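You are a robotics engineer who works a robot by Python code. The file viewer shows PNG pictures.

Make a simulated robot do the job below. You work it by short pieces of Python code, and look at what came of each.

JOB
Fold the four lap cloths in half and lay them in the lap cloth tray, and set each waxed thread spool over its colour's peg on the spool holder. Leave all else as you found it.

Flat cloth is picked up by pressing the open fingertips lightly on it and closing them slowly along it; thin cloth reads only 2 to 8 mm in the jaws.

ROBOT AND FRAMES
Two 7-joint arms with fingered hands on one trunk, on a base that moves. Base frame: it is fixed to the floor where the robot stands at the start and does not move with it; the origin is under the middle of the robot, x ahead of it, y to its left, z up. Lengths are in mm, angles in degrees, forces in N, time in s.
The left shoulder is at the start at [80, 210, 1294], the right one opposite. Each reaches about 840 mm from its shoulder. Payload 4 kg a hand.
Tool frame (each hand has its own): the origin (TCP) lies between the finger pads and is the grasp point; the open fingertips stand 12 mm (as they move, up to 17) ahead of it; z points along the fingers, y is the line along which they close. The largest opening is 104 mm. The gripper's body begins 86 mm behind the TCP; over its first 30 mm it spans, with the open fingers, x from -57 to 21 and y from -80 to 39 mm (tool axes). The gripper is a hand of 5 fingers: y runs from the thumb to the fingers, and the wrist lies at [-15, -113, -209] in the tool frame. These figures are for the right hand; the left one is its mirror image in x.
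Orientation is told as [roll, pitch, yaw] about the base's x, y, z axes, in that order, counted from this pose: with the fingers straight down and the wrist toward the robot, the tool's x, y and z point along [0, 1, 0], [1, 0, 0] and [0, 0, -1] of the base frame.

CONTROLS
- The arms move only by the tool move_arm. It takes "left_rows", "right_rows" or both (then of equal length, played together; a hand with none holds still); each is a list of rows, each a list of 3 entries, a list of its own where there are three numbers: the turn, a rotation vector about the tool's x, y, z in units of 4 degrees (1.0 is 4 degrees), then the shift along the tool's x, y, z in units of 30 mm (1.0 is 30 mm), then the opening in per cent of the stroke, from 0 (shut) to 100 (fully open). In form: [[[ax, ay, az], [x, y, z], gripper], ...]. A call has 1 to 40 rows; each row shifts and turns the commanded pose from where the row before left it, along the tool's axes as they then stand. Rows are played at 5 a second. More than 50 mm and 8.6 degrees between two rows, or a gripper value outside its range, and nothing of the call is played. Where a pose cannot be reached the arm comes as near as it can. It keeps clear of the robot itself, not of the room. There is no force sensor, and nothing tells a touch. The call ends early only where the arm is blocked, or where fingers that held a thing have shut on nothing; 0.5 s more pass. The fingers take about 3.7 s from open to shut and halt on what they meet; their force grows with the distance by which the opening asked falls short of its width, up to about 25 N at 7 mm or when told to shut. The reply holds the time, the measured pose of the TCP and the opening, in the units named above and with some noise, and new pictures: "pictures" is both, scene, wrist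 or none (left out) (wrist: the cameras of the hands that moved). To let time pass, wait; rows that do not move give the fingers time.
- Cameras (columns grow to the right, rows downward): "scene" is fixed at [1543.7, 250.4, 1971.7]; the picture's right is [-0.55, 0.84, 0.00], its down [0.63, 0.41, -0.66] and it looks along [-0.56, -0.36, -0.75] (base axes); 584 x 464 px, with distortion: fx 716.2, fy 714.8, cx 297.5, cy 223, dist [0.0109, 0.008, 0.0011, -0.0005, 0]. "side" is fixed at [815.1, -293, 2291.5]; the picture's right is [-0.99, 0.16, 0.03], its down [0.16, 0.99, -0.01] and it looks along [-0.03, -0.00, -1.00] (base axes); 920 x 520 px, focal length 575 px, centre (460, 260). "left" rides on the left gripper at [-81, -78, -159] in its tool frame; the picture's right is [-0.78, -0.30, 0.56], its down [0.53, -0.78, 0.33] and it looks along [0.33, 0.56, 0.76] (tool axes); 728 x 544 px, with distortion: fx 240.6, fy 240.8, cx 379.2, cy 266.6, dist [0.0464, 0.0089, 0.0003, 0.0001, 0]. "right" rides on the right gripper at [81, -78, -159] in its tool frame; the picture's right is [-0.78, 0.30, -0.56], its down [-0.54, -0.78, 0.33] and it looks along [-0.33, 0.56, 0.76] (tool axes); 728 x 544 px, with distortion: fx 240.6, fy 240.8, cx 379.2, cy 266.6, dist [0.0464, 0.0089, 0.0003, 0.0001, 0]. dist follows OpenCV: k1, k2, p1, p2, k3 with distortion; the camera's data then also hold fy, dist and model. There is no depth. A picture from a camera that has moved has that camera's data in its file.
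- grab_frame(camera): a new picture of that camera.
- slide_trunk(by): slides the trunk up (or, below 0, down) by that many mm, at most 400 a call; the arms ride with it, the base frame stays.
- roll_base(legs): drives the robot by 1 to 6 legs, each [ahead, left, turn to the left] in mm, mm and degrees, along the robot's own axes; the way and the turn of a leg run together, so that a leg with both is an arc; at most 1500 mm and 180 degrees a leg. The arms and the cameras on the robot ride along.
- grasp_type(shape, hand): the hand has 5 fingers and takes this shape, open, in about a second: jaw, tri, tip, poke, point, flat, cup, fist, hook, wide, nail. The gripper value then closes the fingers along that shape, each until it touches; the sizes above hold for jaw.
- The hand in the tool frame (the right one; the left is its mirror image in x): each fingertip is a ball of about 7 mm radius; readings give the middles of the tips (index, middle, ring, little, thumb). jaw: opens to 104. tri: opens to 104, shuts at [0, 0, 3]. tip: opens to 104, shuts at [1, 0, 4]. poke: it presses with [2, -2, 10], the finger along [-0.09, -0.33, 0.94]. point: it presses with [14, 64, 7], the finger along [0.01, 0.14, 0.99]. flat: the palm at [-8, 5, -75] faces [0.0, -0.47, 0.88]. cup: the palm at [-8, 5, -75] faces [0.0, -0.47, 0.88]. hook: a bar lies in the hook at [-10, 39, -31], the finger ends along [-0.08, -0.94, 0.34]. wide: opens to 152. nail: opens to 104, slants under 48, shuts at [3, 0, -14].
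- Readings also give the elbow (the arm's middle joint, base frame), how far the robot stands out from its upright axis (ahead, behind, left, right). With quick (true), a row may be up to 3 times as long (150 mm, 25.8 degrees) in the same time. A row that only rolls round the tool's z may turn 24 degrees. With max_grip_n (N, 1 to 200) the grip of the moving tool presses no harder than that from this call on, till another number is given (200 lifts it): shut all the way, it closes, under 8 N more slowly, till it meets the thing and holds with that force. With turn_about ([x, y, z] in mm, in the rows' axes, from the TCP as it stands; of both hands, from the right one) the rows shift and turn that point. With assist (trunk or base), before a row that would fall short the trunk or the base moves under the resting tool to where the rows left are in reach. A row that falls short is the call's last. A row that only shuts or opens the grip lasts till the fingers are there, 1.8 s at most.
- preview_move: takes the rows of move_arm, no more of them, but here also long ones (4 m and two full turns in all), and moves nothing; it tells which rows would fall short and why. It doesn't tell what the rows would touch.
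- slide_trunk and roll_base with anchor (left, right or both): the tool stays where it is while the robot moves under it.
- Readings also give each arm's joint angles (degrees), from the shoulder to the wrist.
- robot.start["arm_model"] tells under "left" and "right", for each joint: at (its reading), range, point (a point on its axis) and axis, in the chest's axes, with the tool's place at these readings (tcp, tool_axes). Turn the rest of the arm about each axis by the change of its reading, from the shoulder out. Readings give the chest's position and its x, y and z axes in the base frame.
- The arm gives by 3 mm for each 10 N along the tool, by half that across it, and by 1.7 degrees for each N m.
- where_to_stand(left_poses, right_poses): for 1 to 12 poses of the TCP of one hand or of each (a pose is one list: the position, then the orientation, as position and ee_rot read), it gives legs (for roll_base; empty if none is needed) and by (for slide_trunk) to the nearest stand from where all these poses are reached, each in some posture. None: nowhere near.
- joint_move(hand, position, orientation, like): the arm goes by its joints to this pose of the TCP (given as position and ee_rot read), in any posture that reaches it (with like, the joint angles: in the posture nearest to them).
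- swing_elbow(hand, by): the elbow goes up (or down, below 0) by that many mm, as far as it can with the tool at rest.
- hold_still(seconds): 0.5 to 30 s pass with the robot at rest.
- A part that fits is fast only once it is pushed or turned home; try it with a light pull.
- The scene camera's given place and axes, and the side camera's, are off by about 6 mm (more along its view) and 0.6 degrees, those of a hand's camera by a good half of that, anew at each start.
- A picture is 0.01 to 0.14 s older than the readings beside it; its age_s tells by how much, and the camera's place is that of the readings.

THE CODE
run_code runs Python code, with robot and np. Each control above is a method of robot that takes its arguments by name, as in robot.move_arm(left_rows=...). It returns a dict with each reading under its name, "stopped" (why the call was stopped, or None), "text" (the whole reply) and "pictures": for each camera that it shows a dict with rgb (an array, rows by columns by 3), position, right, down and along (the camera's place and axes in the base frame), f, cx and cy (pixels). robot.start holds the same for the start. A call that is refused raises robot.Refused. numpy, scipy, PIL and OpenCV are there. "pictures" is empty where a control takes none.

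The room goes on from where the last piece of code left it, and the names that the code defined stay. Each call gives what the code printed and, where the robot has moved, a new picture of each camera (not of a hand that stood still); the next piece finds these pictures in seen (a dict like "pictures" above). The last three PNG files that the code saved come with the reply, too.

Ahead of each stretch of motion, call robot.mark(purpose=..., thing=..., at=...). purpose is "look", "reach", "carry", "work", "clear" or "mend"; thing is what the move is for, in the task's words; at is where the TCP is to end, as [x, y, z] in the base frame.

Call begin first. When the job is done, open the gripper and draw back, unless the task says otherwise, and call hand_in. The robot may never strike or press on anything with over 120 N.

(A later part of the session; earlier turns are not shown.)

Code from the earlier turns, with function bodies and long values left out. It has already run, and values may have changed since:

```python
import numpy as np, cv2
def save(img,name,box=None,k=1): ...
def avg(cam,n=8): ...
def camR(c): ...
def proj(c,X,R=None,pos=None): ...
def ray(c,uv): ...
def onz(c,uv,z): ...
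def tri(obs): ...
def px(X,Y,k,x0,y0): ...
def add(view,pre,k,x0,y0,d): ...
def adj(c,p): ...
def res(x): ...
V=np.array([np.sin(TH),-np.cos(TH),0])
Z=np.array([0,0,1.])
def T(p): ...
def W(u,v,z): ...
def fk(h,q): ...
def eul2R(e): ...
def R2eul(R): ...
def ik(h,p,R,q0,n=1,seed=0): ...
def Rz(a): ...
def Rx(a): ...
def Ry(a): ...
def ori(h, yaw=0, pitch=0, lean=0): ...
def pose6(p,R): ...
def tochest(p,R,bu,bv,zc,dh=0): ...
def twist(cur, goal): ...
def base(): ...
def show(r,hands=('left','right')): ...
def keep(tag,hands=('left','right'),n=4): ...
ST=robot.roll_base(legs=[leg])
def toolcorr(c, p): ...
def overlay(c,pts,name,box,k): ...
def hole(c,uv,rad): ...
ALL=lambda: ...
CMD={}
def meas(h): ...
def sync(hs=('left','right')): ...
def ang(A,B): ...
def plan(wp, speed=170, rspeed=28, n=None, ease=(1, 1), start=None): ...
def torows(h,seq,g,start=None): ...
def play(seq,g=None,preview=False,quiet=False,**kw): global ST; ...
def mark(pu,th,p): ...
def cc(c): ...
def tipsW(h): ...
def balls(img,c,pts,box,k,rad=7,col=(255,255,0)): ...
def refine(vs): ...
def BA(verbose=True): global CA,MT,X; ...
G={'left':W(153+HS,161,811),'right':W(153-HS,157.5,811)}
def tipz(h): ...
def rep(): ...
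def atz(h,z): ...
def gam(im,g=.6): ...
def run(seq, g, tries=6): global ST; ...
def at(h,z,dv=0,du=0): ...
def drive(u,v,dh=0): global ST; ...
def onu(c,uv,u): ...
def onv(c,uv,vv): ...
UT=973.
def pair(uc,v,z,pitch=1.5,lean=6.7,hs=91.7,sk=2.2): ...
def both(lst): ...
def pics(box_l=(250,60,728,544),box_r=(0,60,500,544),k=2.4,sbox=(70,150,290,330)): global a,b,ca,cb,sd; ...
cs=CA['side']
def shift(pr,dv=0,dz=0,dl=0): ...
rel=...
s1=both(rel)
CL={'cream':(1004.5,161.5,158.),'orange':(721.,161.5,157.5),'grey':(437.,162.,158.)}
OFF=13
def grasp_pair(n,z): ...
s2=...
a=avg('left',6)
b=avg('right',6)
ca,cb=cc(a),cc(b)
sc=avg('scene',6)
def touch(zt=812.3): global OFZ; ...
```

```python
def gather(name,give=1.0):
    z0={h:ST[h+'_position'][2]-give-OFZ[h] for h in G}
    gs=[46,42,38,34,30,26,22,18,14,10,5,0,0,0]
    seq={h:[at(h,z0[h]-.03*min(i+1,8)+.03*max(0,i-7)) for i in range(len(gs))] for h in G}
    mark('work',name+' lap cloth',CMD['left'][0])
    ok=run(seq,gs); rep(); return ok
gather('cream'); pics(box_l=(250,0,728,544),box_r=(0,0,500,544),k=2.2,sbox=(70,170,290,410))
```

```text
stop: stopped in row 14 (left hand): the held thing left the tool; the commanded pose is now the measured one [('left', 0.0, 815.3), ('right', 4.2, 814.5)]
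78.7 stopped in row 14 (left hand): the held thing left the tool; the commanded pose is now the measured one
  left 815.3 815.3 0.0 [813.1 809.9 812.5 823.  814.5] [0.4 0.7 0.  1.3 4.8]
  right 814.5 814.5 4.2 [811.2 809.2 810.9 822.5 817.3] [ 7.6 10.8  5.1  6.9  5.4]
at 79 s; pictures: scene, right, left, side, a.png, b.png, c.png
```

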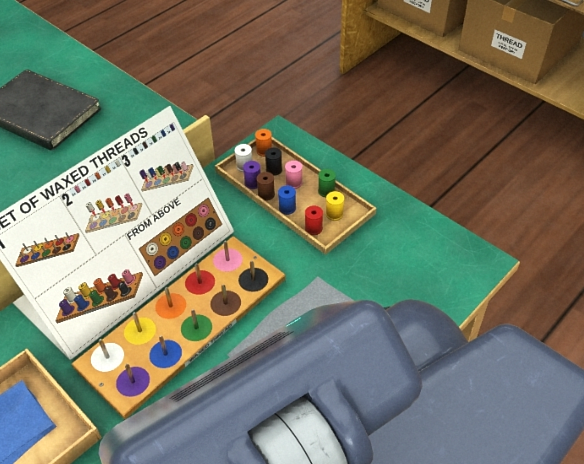

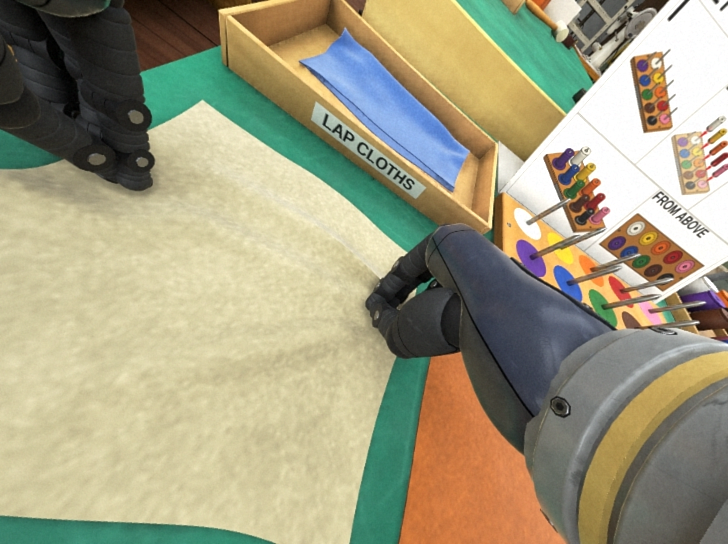

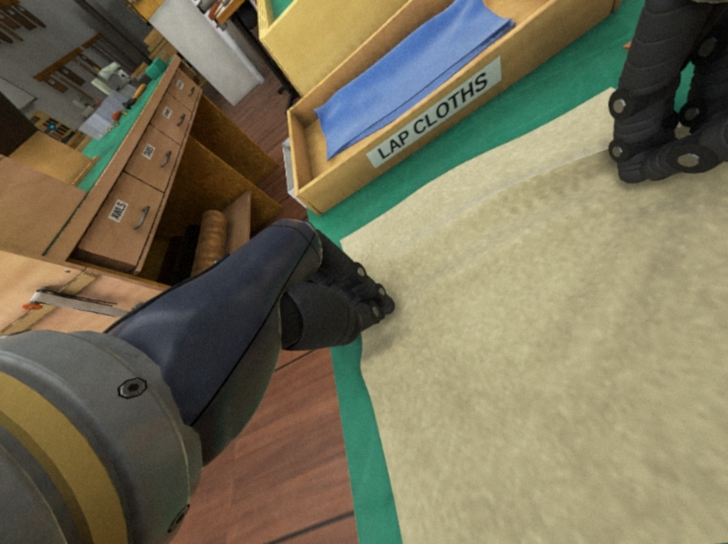

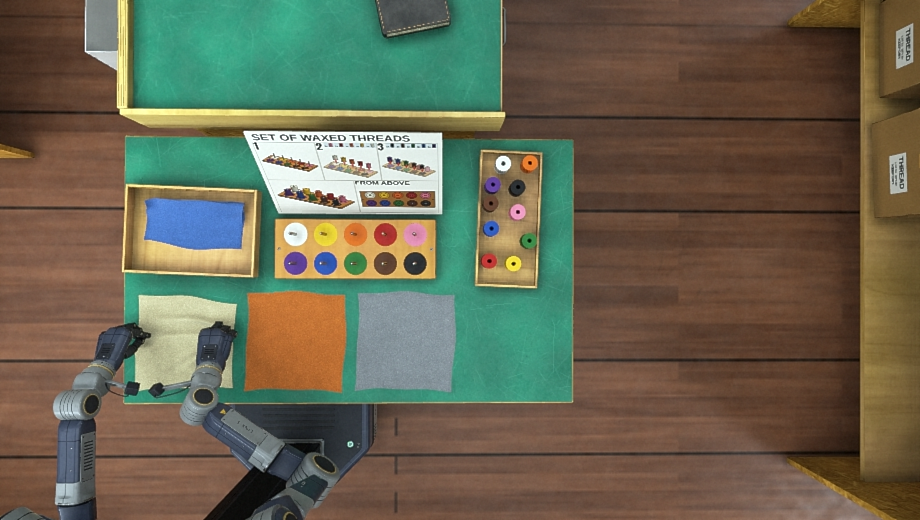

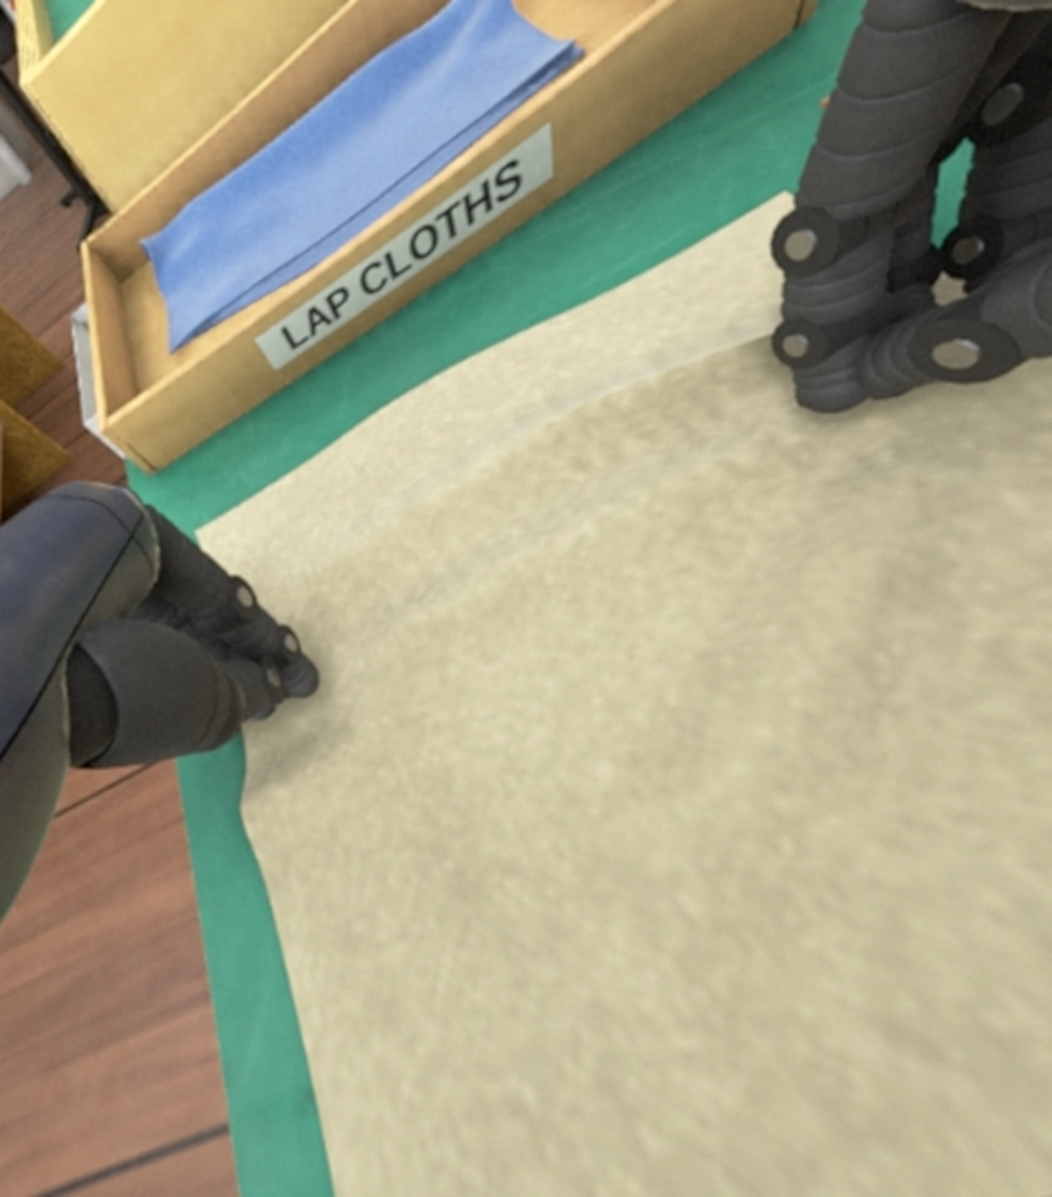

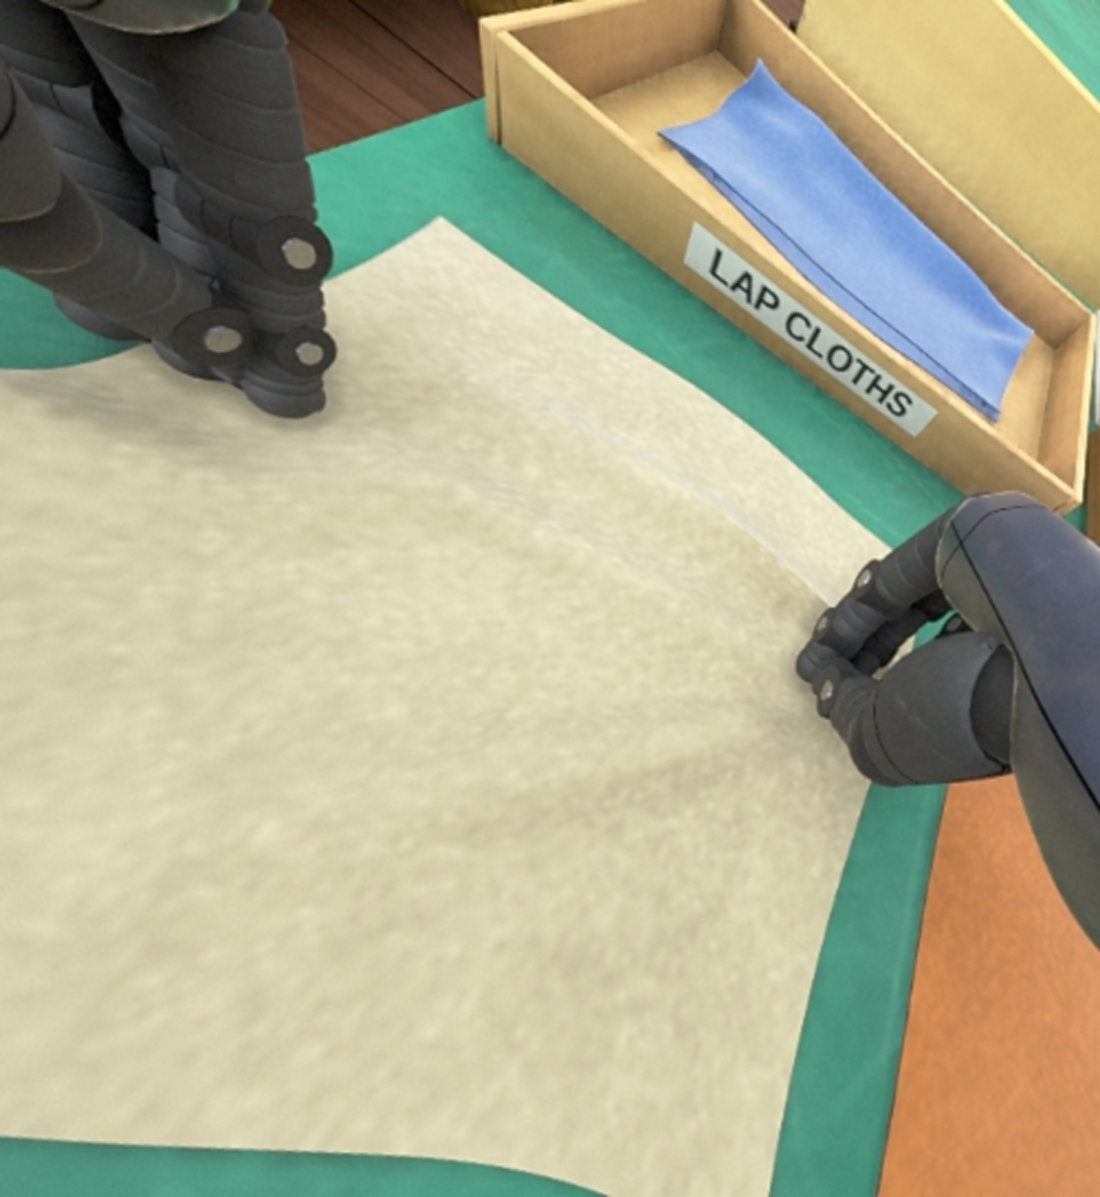

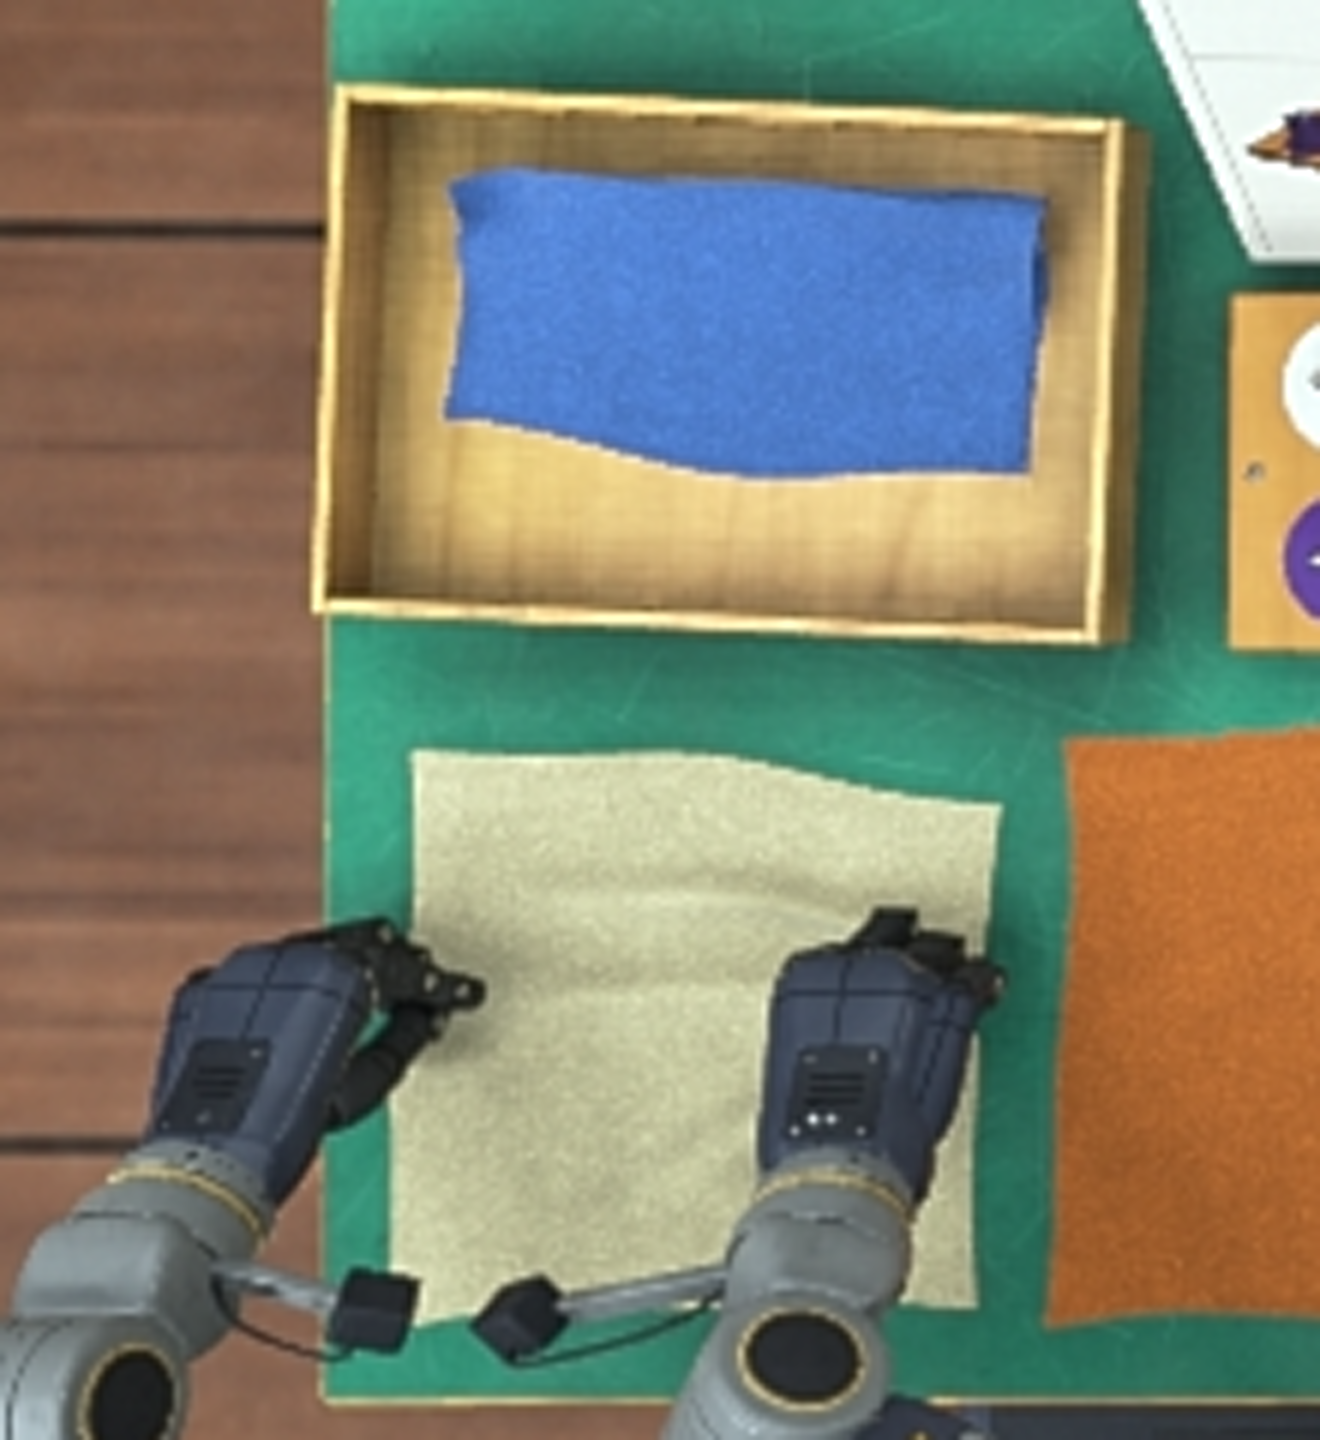

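```python
print('BL',T(onz(cb,px(442,215,2.2,0,0),802.5)),T(onz(ca,px(195,530,2.2,250,0),802.5)),'BR',T(onz(ca,px(783,191,2.2,250,0),802.5)))
print('side corners',T(onz(cs,[px(412,751,6,70,170),px(1002,804,6,70,170),px(976,1307,6,70,170),px(420,1325,6,70,170)],802.5)))
print('ridges',T(onz(cs,[px(700,900,6,70,170),px(830,920,6,70,170),px(680,988,6,70,170)],810)))
print('left small ridge',T(onz(ca,px(243,800,2.2,250,0),810)))
print('front edge',T(onz(cb,[px(0,1137,2.2,0,0),px(450,1160,2.2,0,0),px(605,1195,2.2,0,0)],802.5)))
```

```text
BL [[1118.82  278.27  802.5 ]] [[1124.07  284.44  802.5 ]] BR [[869.83 263.49 802.5 ]]
side corners [[1118.67  280.58  802.5 ]
 [ 869.27  258.23  802.5 ]
 [ 879.6    42.95  802.5 ]
 [1114.46   35.87  802.5 ]]
ridges [[ 993.66  217.86  810.  ]
 [ 938.93  209.37  810.  ]
 [1001.94  180.46  810.  ]]
left small ridge [[1127.78  147.38  810.  ]]
front edge [[1018.73   41.92  802.5 ]
 [ 954.23   45.52  802.5 ]
 [ 920.61   45.26  802.5 ]]
at 79 s; pictures: none, as the robot has not moved
```

```python
def gp(uc,vl,vr,z,pitch,zr=None):
    return {'left':(W(uc+92,vl,z),ori('left',0,pitch,6.7)),'right':(W(uc-92,vr,z if zr is None else zr),ori('right',0,pitch,6.7))}
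mark('mend','cream lap cloth',W(1094,163,814))
sync()
vl,vr=163.5,176.5
s1=both([gp(1004.5,174,171,819,1),gp(1004,172,172,823,0),gp(1003.5,170,173,825,-1),gp(1003,168,174,825,-2),gp(1002.5,166,175,824,-3),gp(1002,164.5,176,822,-3.5),gp(1002,vl,vr,820,-3.5),gp(1002,vl,vr,817.5,-3.5),gp(1002,vl,vr,815,-3.5),gp(1002,vl,vr,813.7,-3.5)])
run(s1,45); rep()
```

```text
81.6 None
  left 813.7 814.7 47.9 [810.3 808.4 809.  821.  812.8] [ 30.2  31.2  29.9  33.9 -30.4]
  right 813.7 814.9 46.9 [809.9 808.6 810.2 820.2 813.9] [ 29.9  30.4  32.5  32.2 -31.3]
at 82 s; pictures: scene, right, left, side
```

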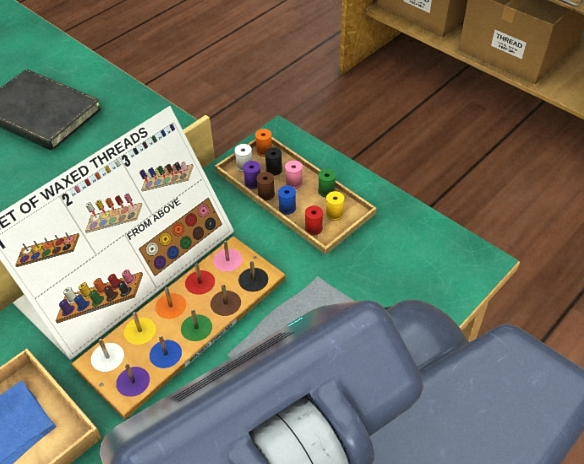

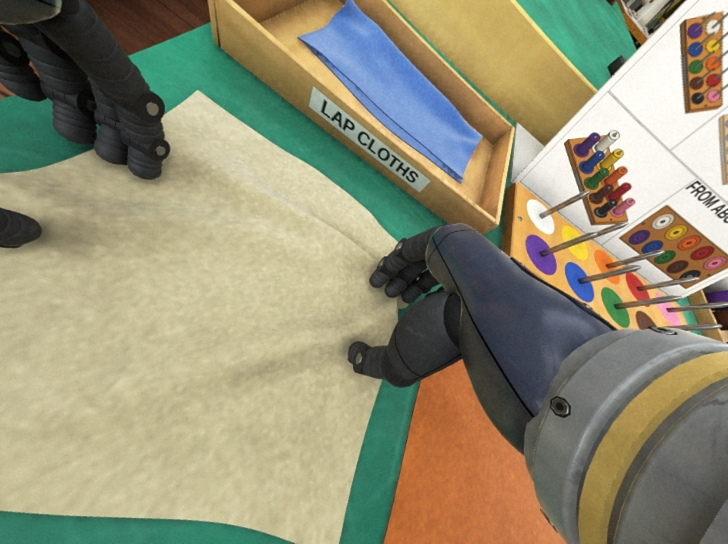

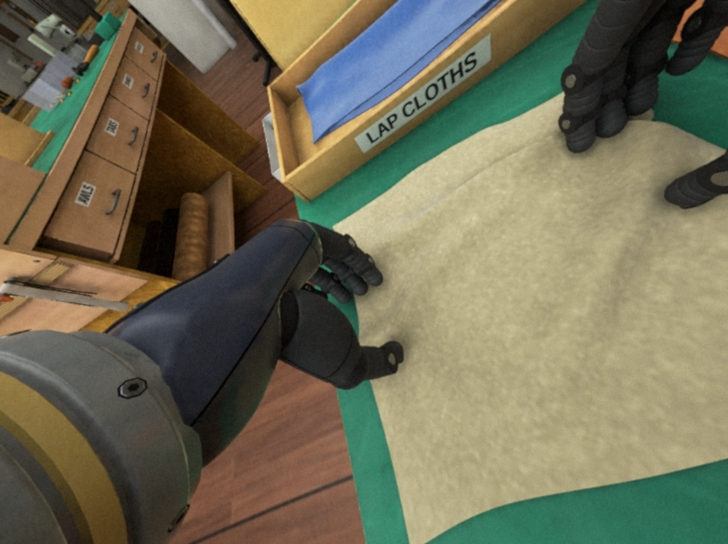

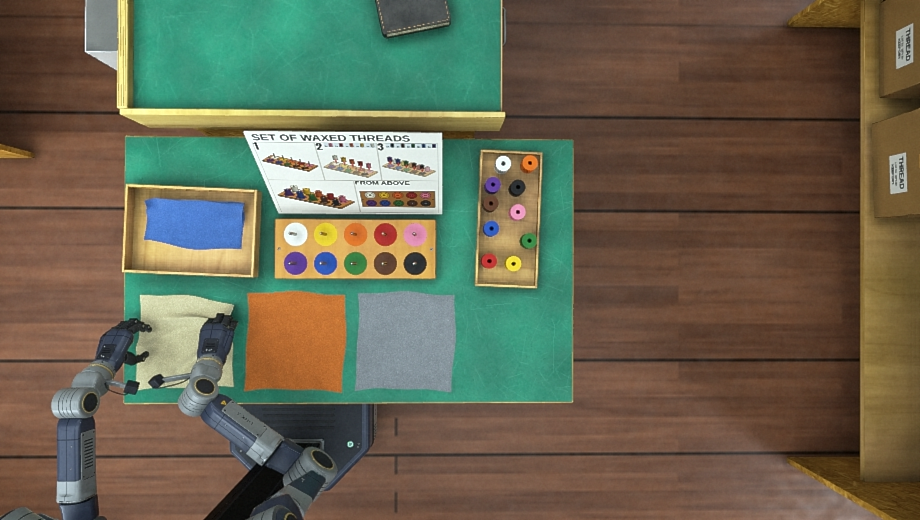

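```python
seq={h:[at(h,813.0,dv=-d) for d in (2,7,14,21,28,34,38,40)] for h in G}
run(seq,45); rep(); pics(box_l=(250,0,728,544),box_r=(0,0,500,544),k=2.2,sbox=(70,170,290,410))
```

```text
83.6 None
  left 813.0 815.1 46.8 [810.9 808.8 809.5 821.5 813.8] [ 30.2  29.2  29.9  33.9 -32.3]
  right 813.0 814.7 45.4 [809.8 809.4 809.2 820.2 813.6] [ 29.9  26.5  31.7  32.2 -31.3]
at 84 s; pictures: scene, right, left, side, a.png, b.png, c.png
```

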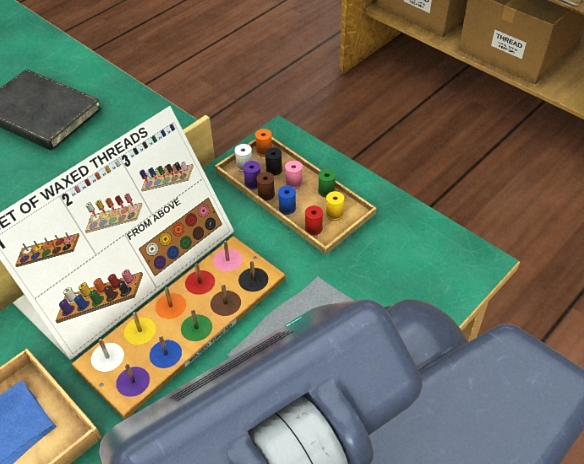

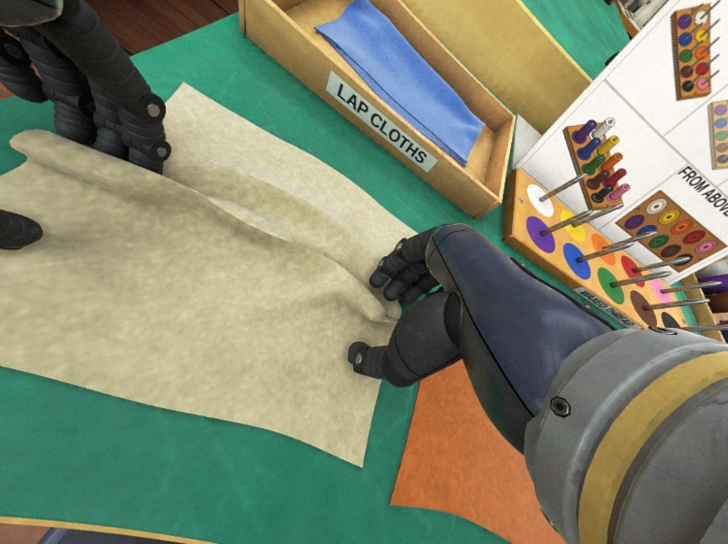

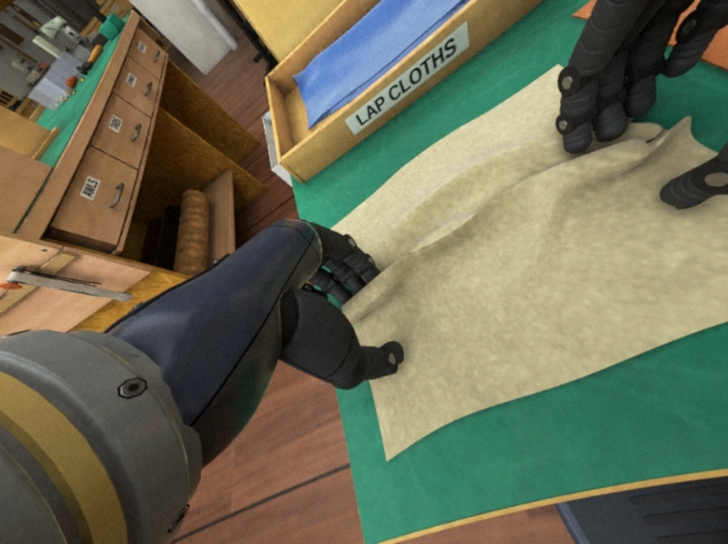

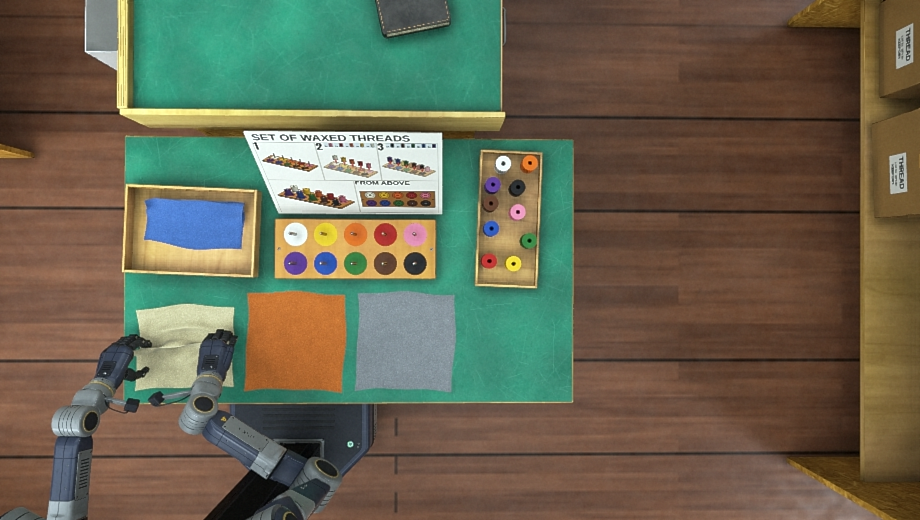

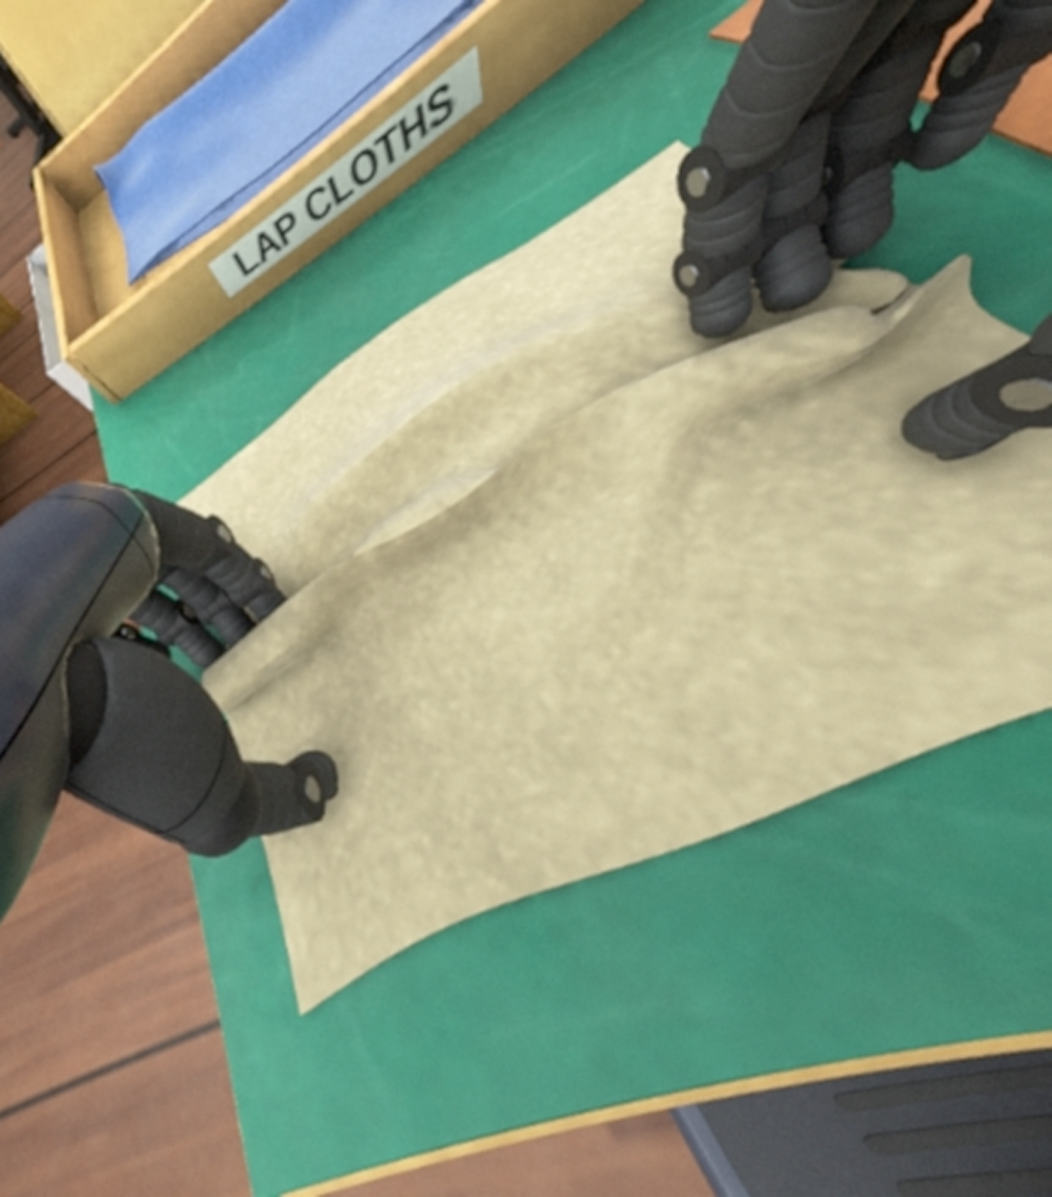

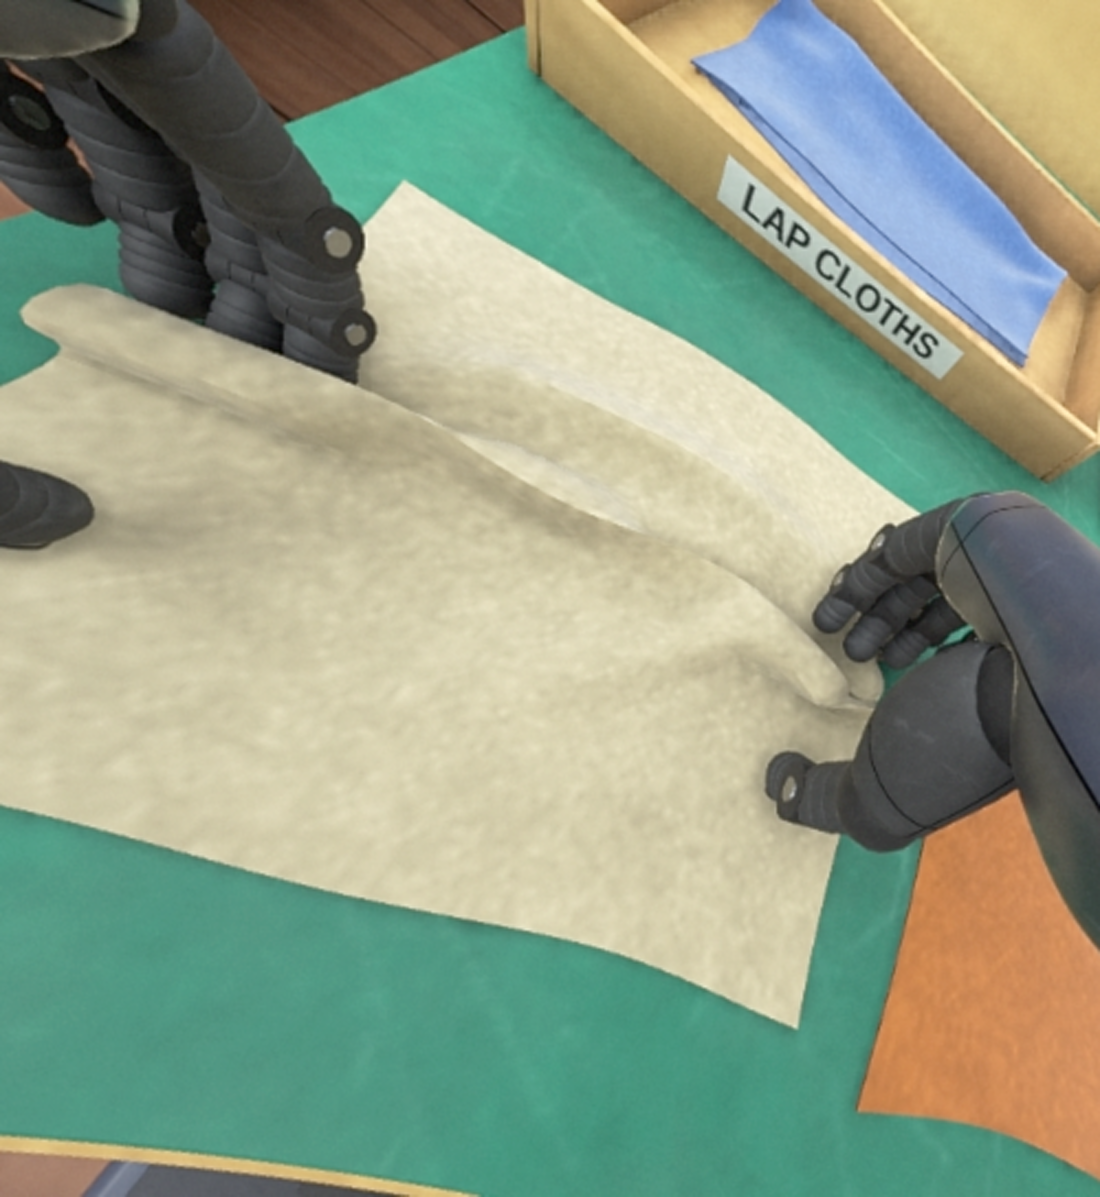

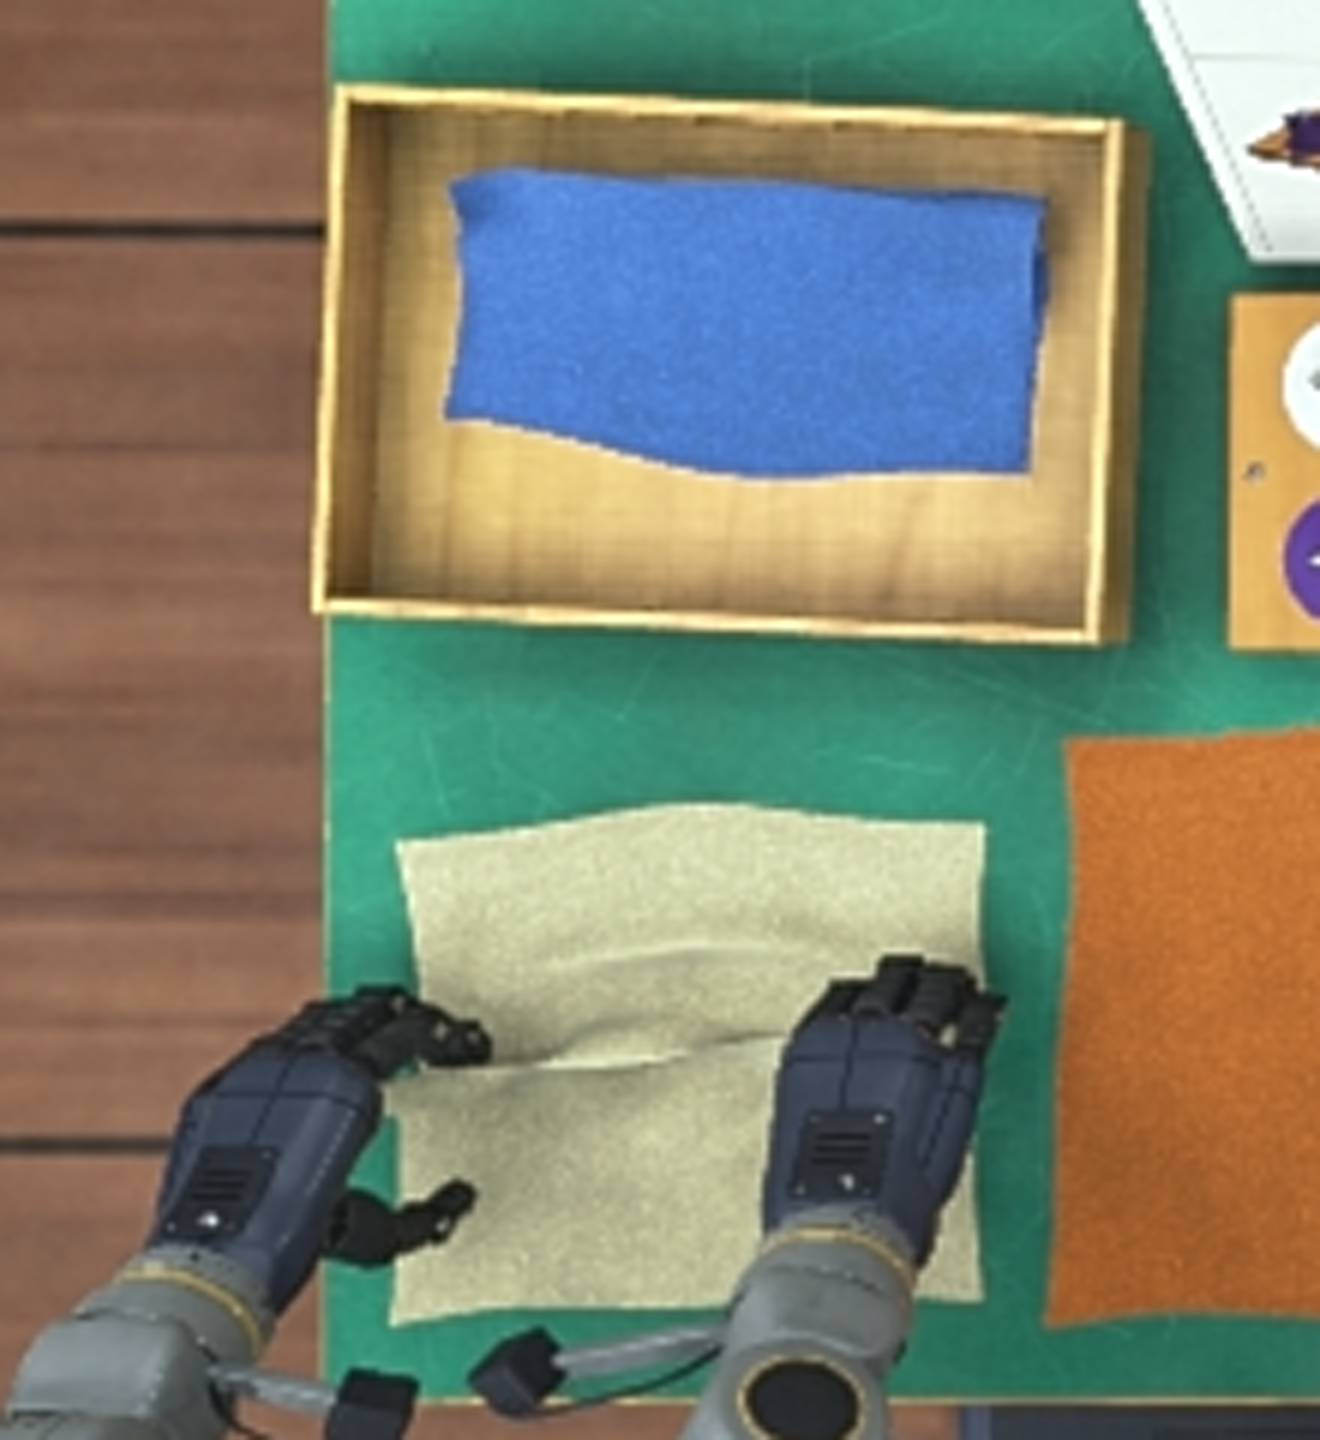

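```python
def pinch(uc,v0,v1,name):
    gs=[41,37,33,29,25,21,17,13,9,5,0,0,0,0]; lst=[]
    for i,g in enumerate(gs):
        f=min(1,(i+1)/11); pit=-3.5*(1-min(1,(i+1)/7)); y=7+g*.52
        z=813.5+y*np.sin(np.radians(-pit))-0.7+0.05*max(0,i-10)
        lst.append(gp(uc,v0[0]+(v1[0]-v0[0])*f,v0[1]+(v1[1]-v0[1])*f,z,pit))
    mark('work',name+' lap cloth',lst[-1]['left'][0])
    run(both(lst),gs); rep()
pinch(1002,(123.5,136.5),(138,145),'cream'); pics(box_l=(250,0,728,544),box_r=(0,0,500,544),k=2.2,sbox=(70,170,290,410))
```

```text
86.9 None
  left 812.9 814.2 7.4 [812.1 809.8 809.8 821.2 813.9] [10.4  9.4  6.3  8.3 -4. ]
  right 812.9 813.7 7.4 [810.6 808.9 809.2 820.9 814.1] [10.7 10.4  8.4  7.7 -3.7]
at 87 s; pictures: scene, right, left, side, a.png, b.png, c.png
```

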